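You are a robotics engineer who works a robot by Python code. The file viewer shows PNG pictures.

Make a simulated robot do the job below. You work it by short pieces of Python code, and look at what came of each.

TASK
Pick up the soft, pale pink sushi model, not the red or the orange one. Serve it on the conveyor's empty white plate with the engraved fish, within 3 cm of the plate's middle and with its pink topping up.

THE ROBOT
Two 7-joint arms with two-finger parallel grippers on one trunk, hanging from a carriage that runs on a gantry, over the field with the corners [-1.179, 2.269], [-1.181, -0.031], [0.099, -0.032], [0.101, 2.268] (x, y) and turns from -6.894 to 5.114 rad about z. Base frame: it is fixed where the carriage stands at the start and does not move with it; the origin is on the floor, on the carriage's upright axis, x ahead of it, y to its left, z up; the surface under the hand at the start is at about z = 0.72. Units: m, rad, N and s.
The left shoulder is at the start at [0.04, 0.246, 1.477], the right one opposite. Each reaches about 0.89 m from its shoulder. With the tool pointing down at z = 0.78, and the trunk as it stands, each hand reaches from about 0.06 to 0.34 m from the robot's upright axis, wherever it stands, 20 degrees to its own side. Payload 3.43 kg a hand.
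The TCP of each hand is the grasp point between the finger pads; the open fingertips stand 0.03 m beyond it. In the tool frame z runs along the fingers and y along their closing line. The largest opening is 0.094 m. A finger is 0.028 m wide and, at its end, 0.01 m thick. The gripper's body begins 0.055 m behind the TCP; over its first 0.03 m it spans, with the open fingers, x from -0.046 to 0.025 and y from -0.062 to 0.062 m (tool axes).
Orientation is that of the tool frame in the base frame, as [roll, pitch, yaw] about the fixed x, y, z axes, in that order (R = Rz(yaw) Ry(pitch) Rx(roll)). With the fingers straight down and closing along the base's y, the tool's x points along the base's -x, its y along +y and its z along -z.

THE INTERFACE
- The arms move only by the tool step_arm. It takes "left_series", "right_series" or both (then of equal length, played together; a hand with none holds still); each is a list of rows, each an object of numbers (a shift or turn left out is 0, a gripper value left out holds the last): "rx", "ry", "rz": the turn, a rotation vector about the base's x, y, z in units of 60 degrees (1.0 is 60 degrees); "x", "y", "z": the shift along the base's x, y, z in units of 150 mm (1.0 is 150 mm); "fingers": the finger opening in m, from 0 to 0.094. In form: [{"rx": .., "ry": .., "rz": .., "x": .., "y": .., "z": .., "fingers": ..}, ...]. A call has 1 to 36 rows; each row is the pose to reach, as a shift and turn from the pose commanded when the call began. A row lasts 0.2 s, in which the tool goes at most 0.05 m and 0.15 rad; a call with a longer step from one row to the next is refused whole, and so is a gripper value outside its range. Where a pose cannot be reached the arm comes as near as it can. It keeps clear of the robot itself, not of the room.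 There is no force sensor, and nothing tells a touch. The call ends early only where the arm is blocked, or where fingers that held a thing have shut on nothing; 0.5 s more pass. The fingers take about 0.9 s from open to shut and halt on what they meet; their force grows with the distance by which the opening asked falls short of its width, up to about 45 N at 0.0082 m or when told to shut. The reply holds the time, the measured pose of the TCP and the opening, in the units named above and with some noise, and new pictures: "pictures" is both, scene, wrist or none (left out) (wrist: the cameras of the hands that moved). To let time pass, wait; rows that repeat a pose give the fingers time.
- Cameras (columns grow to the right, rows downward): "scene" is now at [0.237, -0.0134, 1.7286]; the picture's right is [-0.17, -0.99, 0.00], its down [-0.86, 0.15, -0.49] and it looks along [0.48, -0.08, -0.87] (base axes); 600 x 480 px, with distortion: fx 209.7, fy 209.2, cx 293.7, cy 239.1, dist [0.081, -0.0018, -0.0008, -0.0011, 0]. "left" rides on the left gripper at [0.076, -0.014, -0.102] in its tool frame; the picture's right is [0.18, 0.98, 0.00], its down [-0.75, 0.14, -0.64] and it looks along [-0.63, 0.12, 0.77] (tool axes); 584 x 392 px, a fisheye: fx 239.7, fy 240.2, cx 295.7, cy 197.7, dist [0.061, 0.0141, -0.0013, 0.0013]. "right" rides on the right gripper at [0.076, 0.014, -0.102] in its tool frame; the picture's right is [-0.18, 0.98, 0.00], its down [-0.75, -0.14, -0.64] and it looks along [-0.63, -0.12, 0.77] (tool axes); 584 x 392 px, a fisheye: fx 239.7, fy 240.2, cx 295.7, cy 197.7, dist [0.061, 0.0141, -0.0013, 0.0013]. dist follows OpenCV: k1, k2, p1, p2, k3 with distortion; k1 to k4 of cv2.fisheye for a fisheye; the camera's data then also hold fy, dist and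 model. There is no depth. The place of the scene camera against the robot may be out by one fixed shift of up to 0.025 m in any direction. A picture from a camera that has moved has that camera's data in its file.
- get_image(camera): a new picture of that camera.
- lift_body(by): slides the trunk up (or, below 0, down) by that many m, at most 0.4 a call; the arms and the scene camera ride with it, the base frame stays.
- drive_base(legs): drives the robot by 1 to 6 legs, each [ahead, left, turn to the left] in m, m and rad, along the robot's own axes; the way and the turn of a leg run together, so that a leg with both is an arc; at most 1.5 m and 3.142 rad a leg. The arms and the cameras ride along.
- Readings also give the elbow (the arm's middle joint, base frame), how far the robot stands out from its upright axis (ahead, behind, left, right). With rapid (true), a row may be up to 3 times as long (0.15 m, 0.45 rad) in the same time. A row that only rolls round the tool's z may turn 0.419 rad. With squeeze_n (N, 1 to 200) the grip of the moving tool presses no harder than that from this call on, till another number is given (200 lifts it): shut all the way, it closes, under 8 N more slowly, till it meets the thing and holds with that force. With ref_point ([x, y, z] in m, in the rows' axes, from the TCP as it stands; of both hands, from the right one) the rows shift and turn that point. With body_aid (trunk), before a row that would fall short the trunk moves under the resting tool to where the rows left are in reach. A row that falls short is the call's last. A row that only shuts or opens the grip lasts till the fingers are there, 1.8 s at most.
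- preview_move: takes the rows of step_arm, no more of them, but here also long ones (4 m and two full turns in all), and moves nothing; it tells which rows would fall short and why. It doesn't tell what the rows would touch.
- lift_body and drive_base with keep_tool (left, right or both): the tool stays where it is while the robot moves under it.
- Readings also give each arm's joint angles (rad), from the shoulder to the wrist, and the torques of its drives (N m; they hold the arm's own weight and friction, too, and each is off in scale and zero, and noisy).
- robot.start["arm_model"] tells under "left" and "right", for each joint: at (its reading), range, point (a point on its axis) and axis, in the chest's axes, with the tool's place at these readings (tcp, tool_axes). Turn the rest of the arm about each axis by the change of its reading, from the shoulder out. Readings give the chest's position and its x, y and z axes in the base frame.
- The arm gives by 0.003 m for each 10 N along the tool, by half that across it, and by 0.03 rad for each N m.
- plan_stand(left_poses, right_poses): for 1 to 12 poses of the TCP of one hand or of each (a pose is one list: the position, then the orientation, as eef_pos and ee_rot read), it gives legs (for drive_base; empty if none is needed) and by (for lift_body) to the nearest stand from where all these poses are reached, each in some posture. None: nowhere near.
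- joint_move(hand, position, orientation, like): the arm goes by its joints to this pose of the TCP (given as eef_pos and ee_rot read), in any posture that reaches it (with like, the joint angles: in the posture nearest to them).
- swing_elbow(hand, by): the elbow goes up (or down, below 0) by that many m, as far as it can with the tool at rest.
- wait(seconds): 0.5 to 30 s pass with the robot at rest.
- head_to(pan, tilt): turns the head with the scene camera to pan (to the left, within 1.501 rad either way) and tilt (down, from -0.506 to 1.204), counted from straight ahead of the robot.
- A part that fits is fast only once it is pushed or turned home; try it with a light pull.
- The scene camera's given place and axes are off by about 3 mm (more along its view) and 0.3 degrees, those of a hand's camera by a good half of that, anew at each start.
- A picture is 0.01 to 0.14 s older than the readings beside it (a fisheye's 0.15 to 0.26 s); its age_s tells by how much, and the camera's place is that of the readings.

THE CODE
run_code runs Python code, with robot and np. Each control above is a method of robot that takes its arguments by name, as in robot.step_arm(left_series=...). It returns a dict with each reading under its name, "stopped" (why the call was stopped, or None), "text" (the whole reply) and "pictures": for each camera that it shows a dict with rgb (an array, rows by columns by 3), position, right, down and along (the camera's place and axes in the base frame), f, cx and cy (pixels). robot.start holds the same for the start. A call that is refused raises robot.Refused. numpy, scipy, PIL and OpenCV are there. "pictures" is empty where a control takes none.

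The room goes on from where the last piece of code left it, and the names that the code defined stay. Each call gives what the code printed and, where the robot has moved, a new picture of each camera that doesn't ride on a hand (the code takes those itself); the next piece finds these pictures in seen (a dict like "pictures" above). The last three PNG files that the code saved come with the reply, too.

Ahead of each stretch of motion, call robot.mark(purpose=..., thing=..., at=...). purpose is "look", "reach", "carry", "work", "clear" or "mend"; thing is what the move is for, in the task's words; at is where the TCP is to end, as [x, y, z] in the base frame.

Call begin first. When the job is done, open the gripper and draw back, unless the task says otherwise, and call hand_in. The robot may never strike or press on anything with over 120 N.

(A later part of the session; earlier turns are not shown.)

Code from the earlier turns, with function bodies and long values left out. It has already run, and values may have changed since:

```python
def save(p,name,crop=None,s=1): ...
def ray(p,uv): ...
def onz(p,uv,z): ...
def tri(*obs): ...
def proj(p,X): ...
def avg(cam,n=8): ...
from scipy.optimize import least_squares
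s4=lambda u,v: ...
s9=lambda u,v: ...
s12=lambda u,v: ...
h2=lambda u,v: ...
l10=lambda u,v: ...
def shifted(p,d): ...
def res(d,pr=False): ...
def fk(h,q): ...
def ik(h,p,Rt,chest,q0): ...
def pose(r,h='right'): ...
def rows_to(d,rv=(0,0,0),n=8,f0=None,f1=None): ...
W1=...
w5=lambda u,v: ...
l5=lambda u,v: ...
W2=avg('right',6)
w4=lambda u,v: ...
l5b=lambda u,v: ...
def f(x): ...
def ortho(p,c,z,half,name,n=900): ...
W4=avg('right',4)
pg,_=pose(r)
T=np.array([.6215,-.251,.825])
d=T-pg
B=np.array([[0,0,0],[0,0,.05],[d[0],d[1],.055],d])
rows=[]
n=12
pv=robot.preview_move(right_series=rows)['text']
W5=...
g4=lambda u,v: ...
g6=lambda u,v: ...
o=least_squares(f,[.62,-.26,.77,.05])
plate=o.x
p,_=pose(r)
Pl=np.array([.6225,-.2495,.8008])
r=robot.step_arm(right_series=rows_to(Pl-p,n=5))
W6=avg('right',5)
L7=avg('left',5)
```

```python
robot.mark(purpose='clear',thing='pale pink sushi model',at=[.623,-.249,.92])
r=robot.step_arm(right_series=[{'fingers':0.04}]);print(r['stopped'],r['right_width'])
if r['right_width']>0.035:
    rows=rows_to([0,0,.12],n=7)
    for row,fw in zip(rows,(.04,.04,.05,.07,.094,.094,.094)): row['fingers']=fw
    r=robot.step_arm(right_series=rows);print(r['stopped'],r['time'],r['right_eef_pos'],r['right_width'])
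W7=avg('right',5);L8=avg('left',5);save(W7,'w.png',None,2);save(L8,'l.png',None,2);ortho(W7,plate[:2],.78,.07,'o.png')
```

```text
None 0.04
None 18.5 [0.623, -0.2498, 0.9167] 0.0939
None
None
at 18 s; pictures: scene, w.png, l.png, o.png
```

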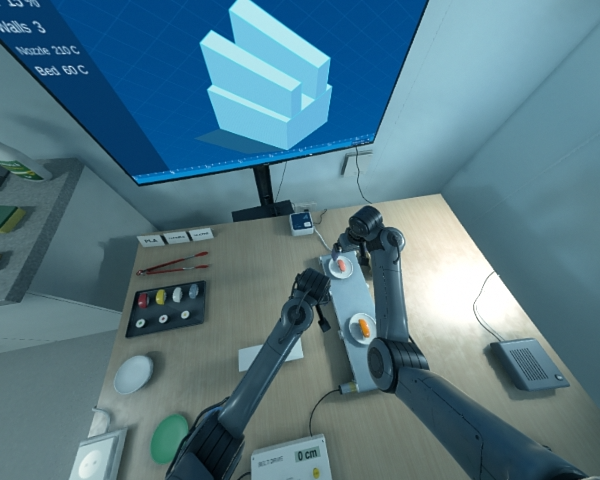

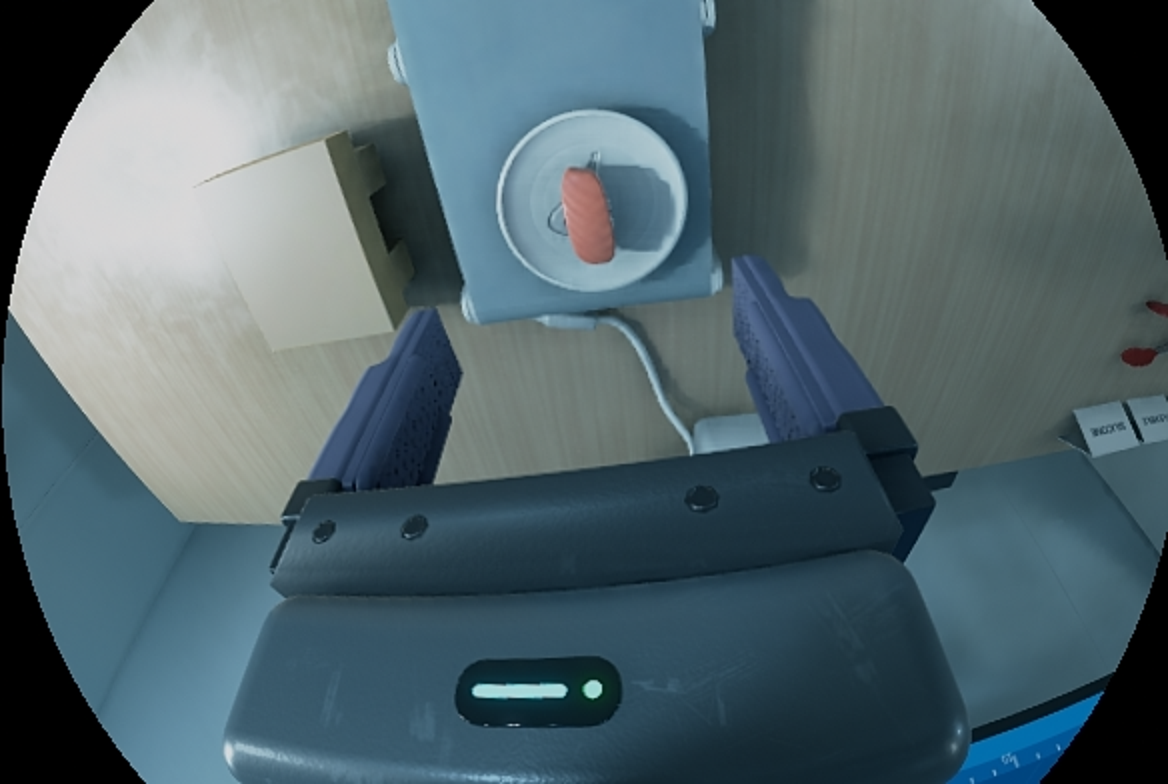

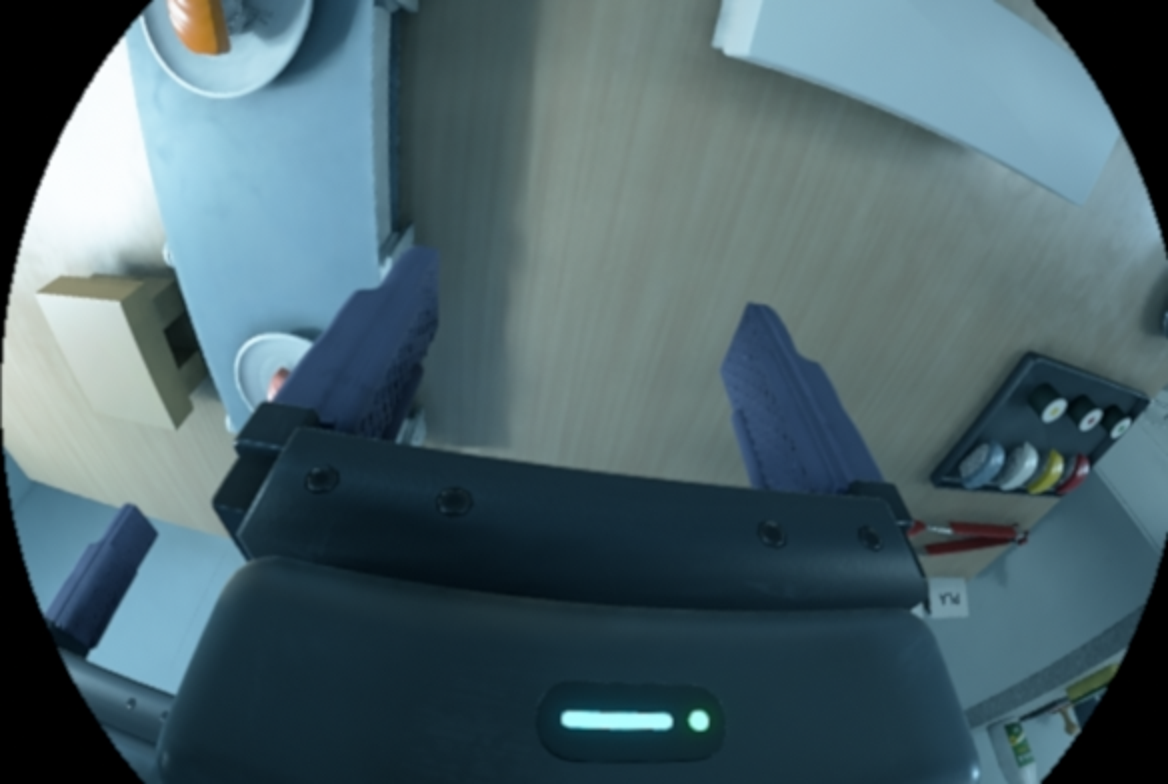

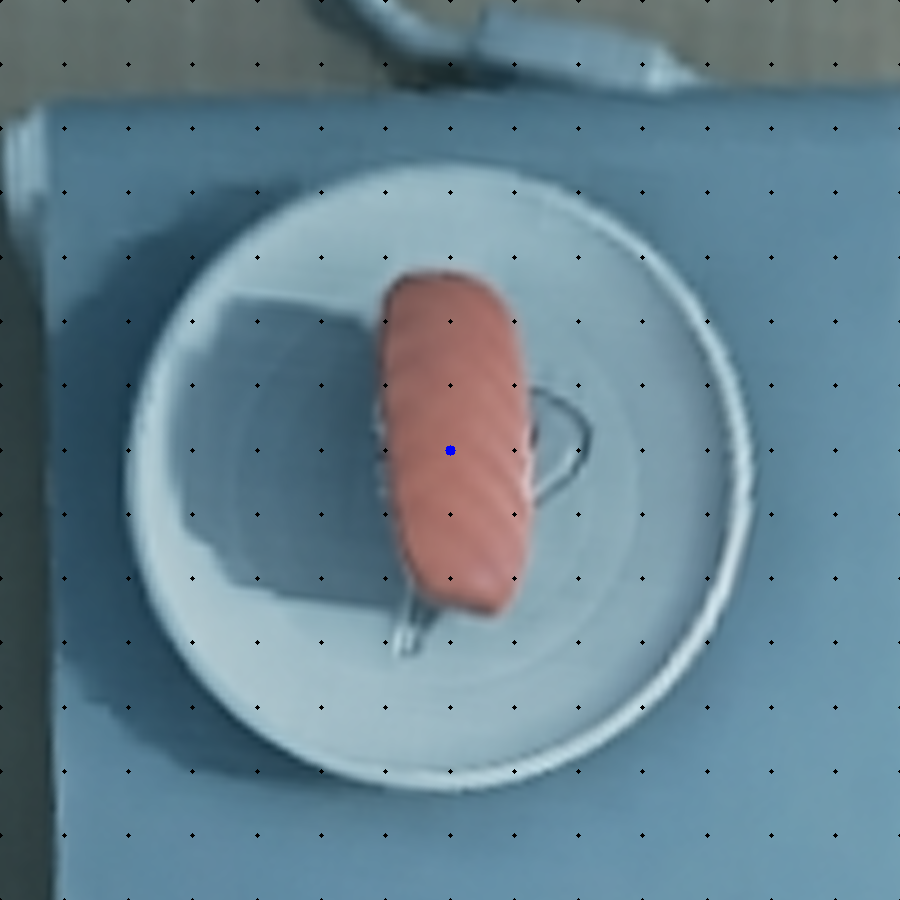

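Request:
hand_in()

```text
Handed in.
```

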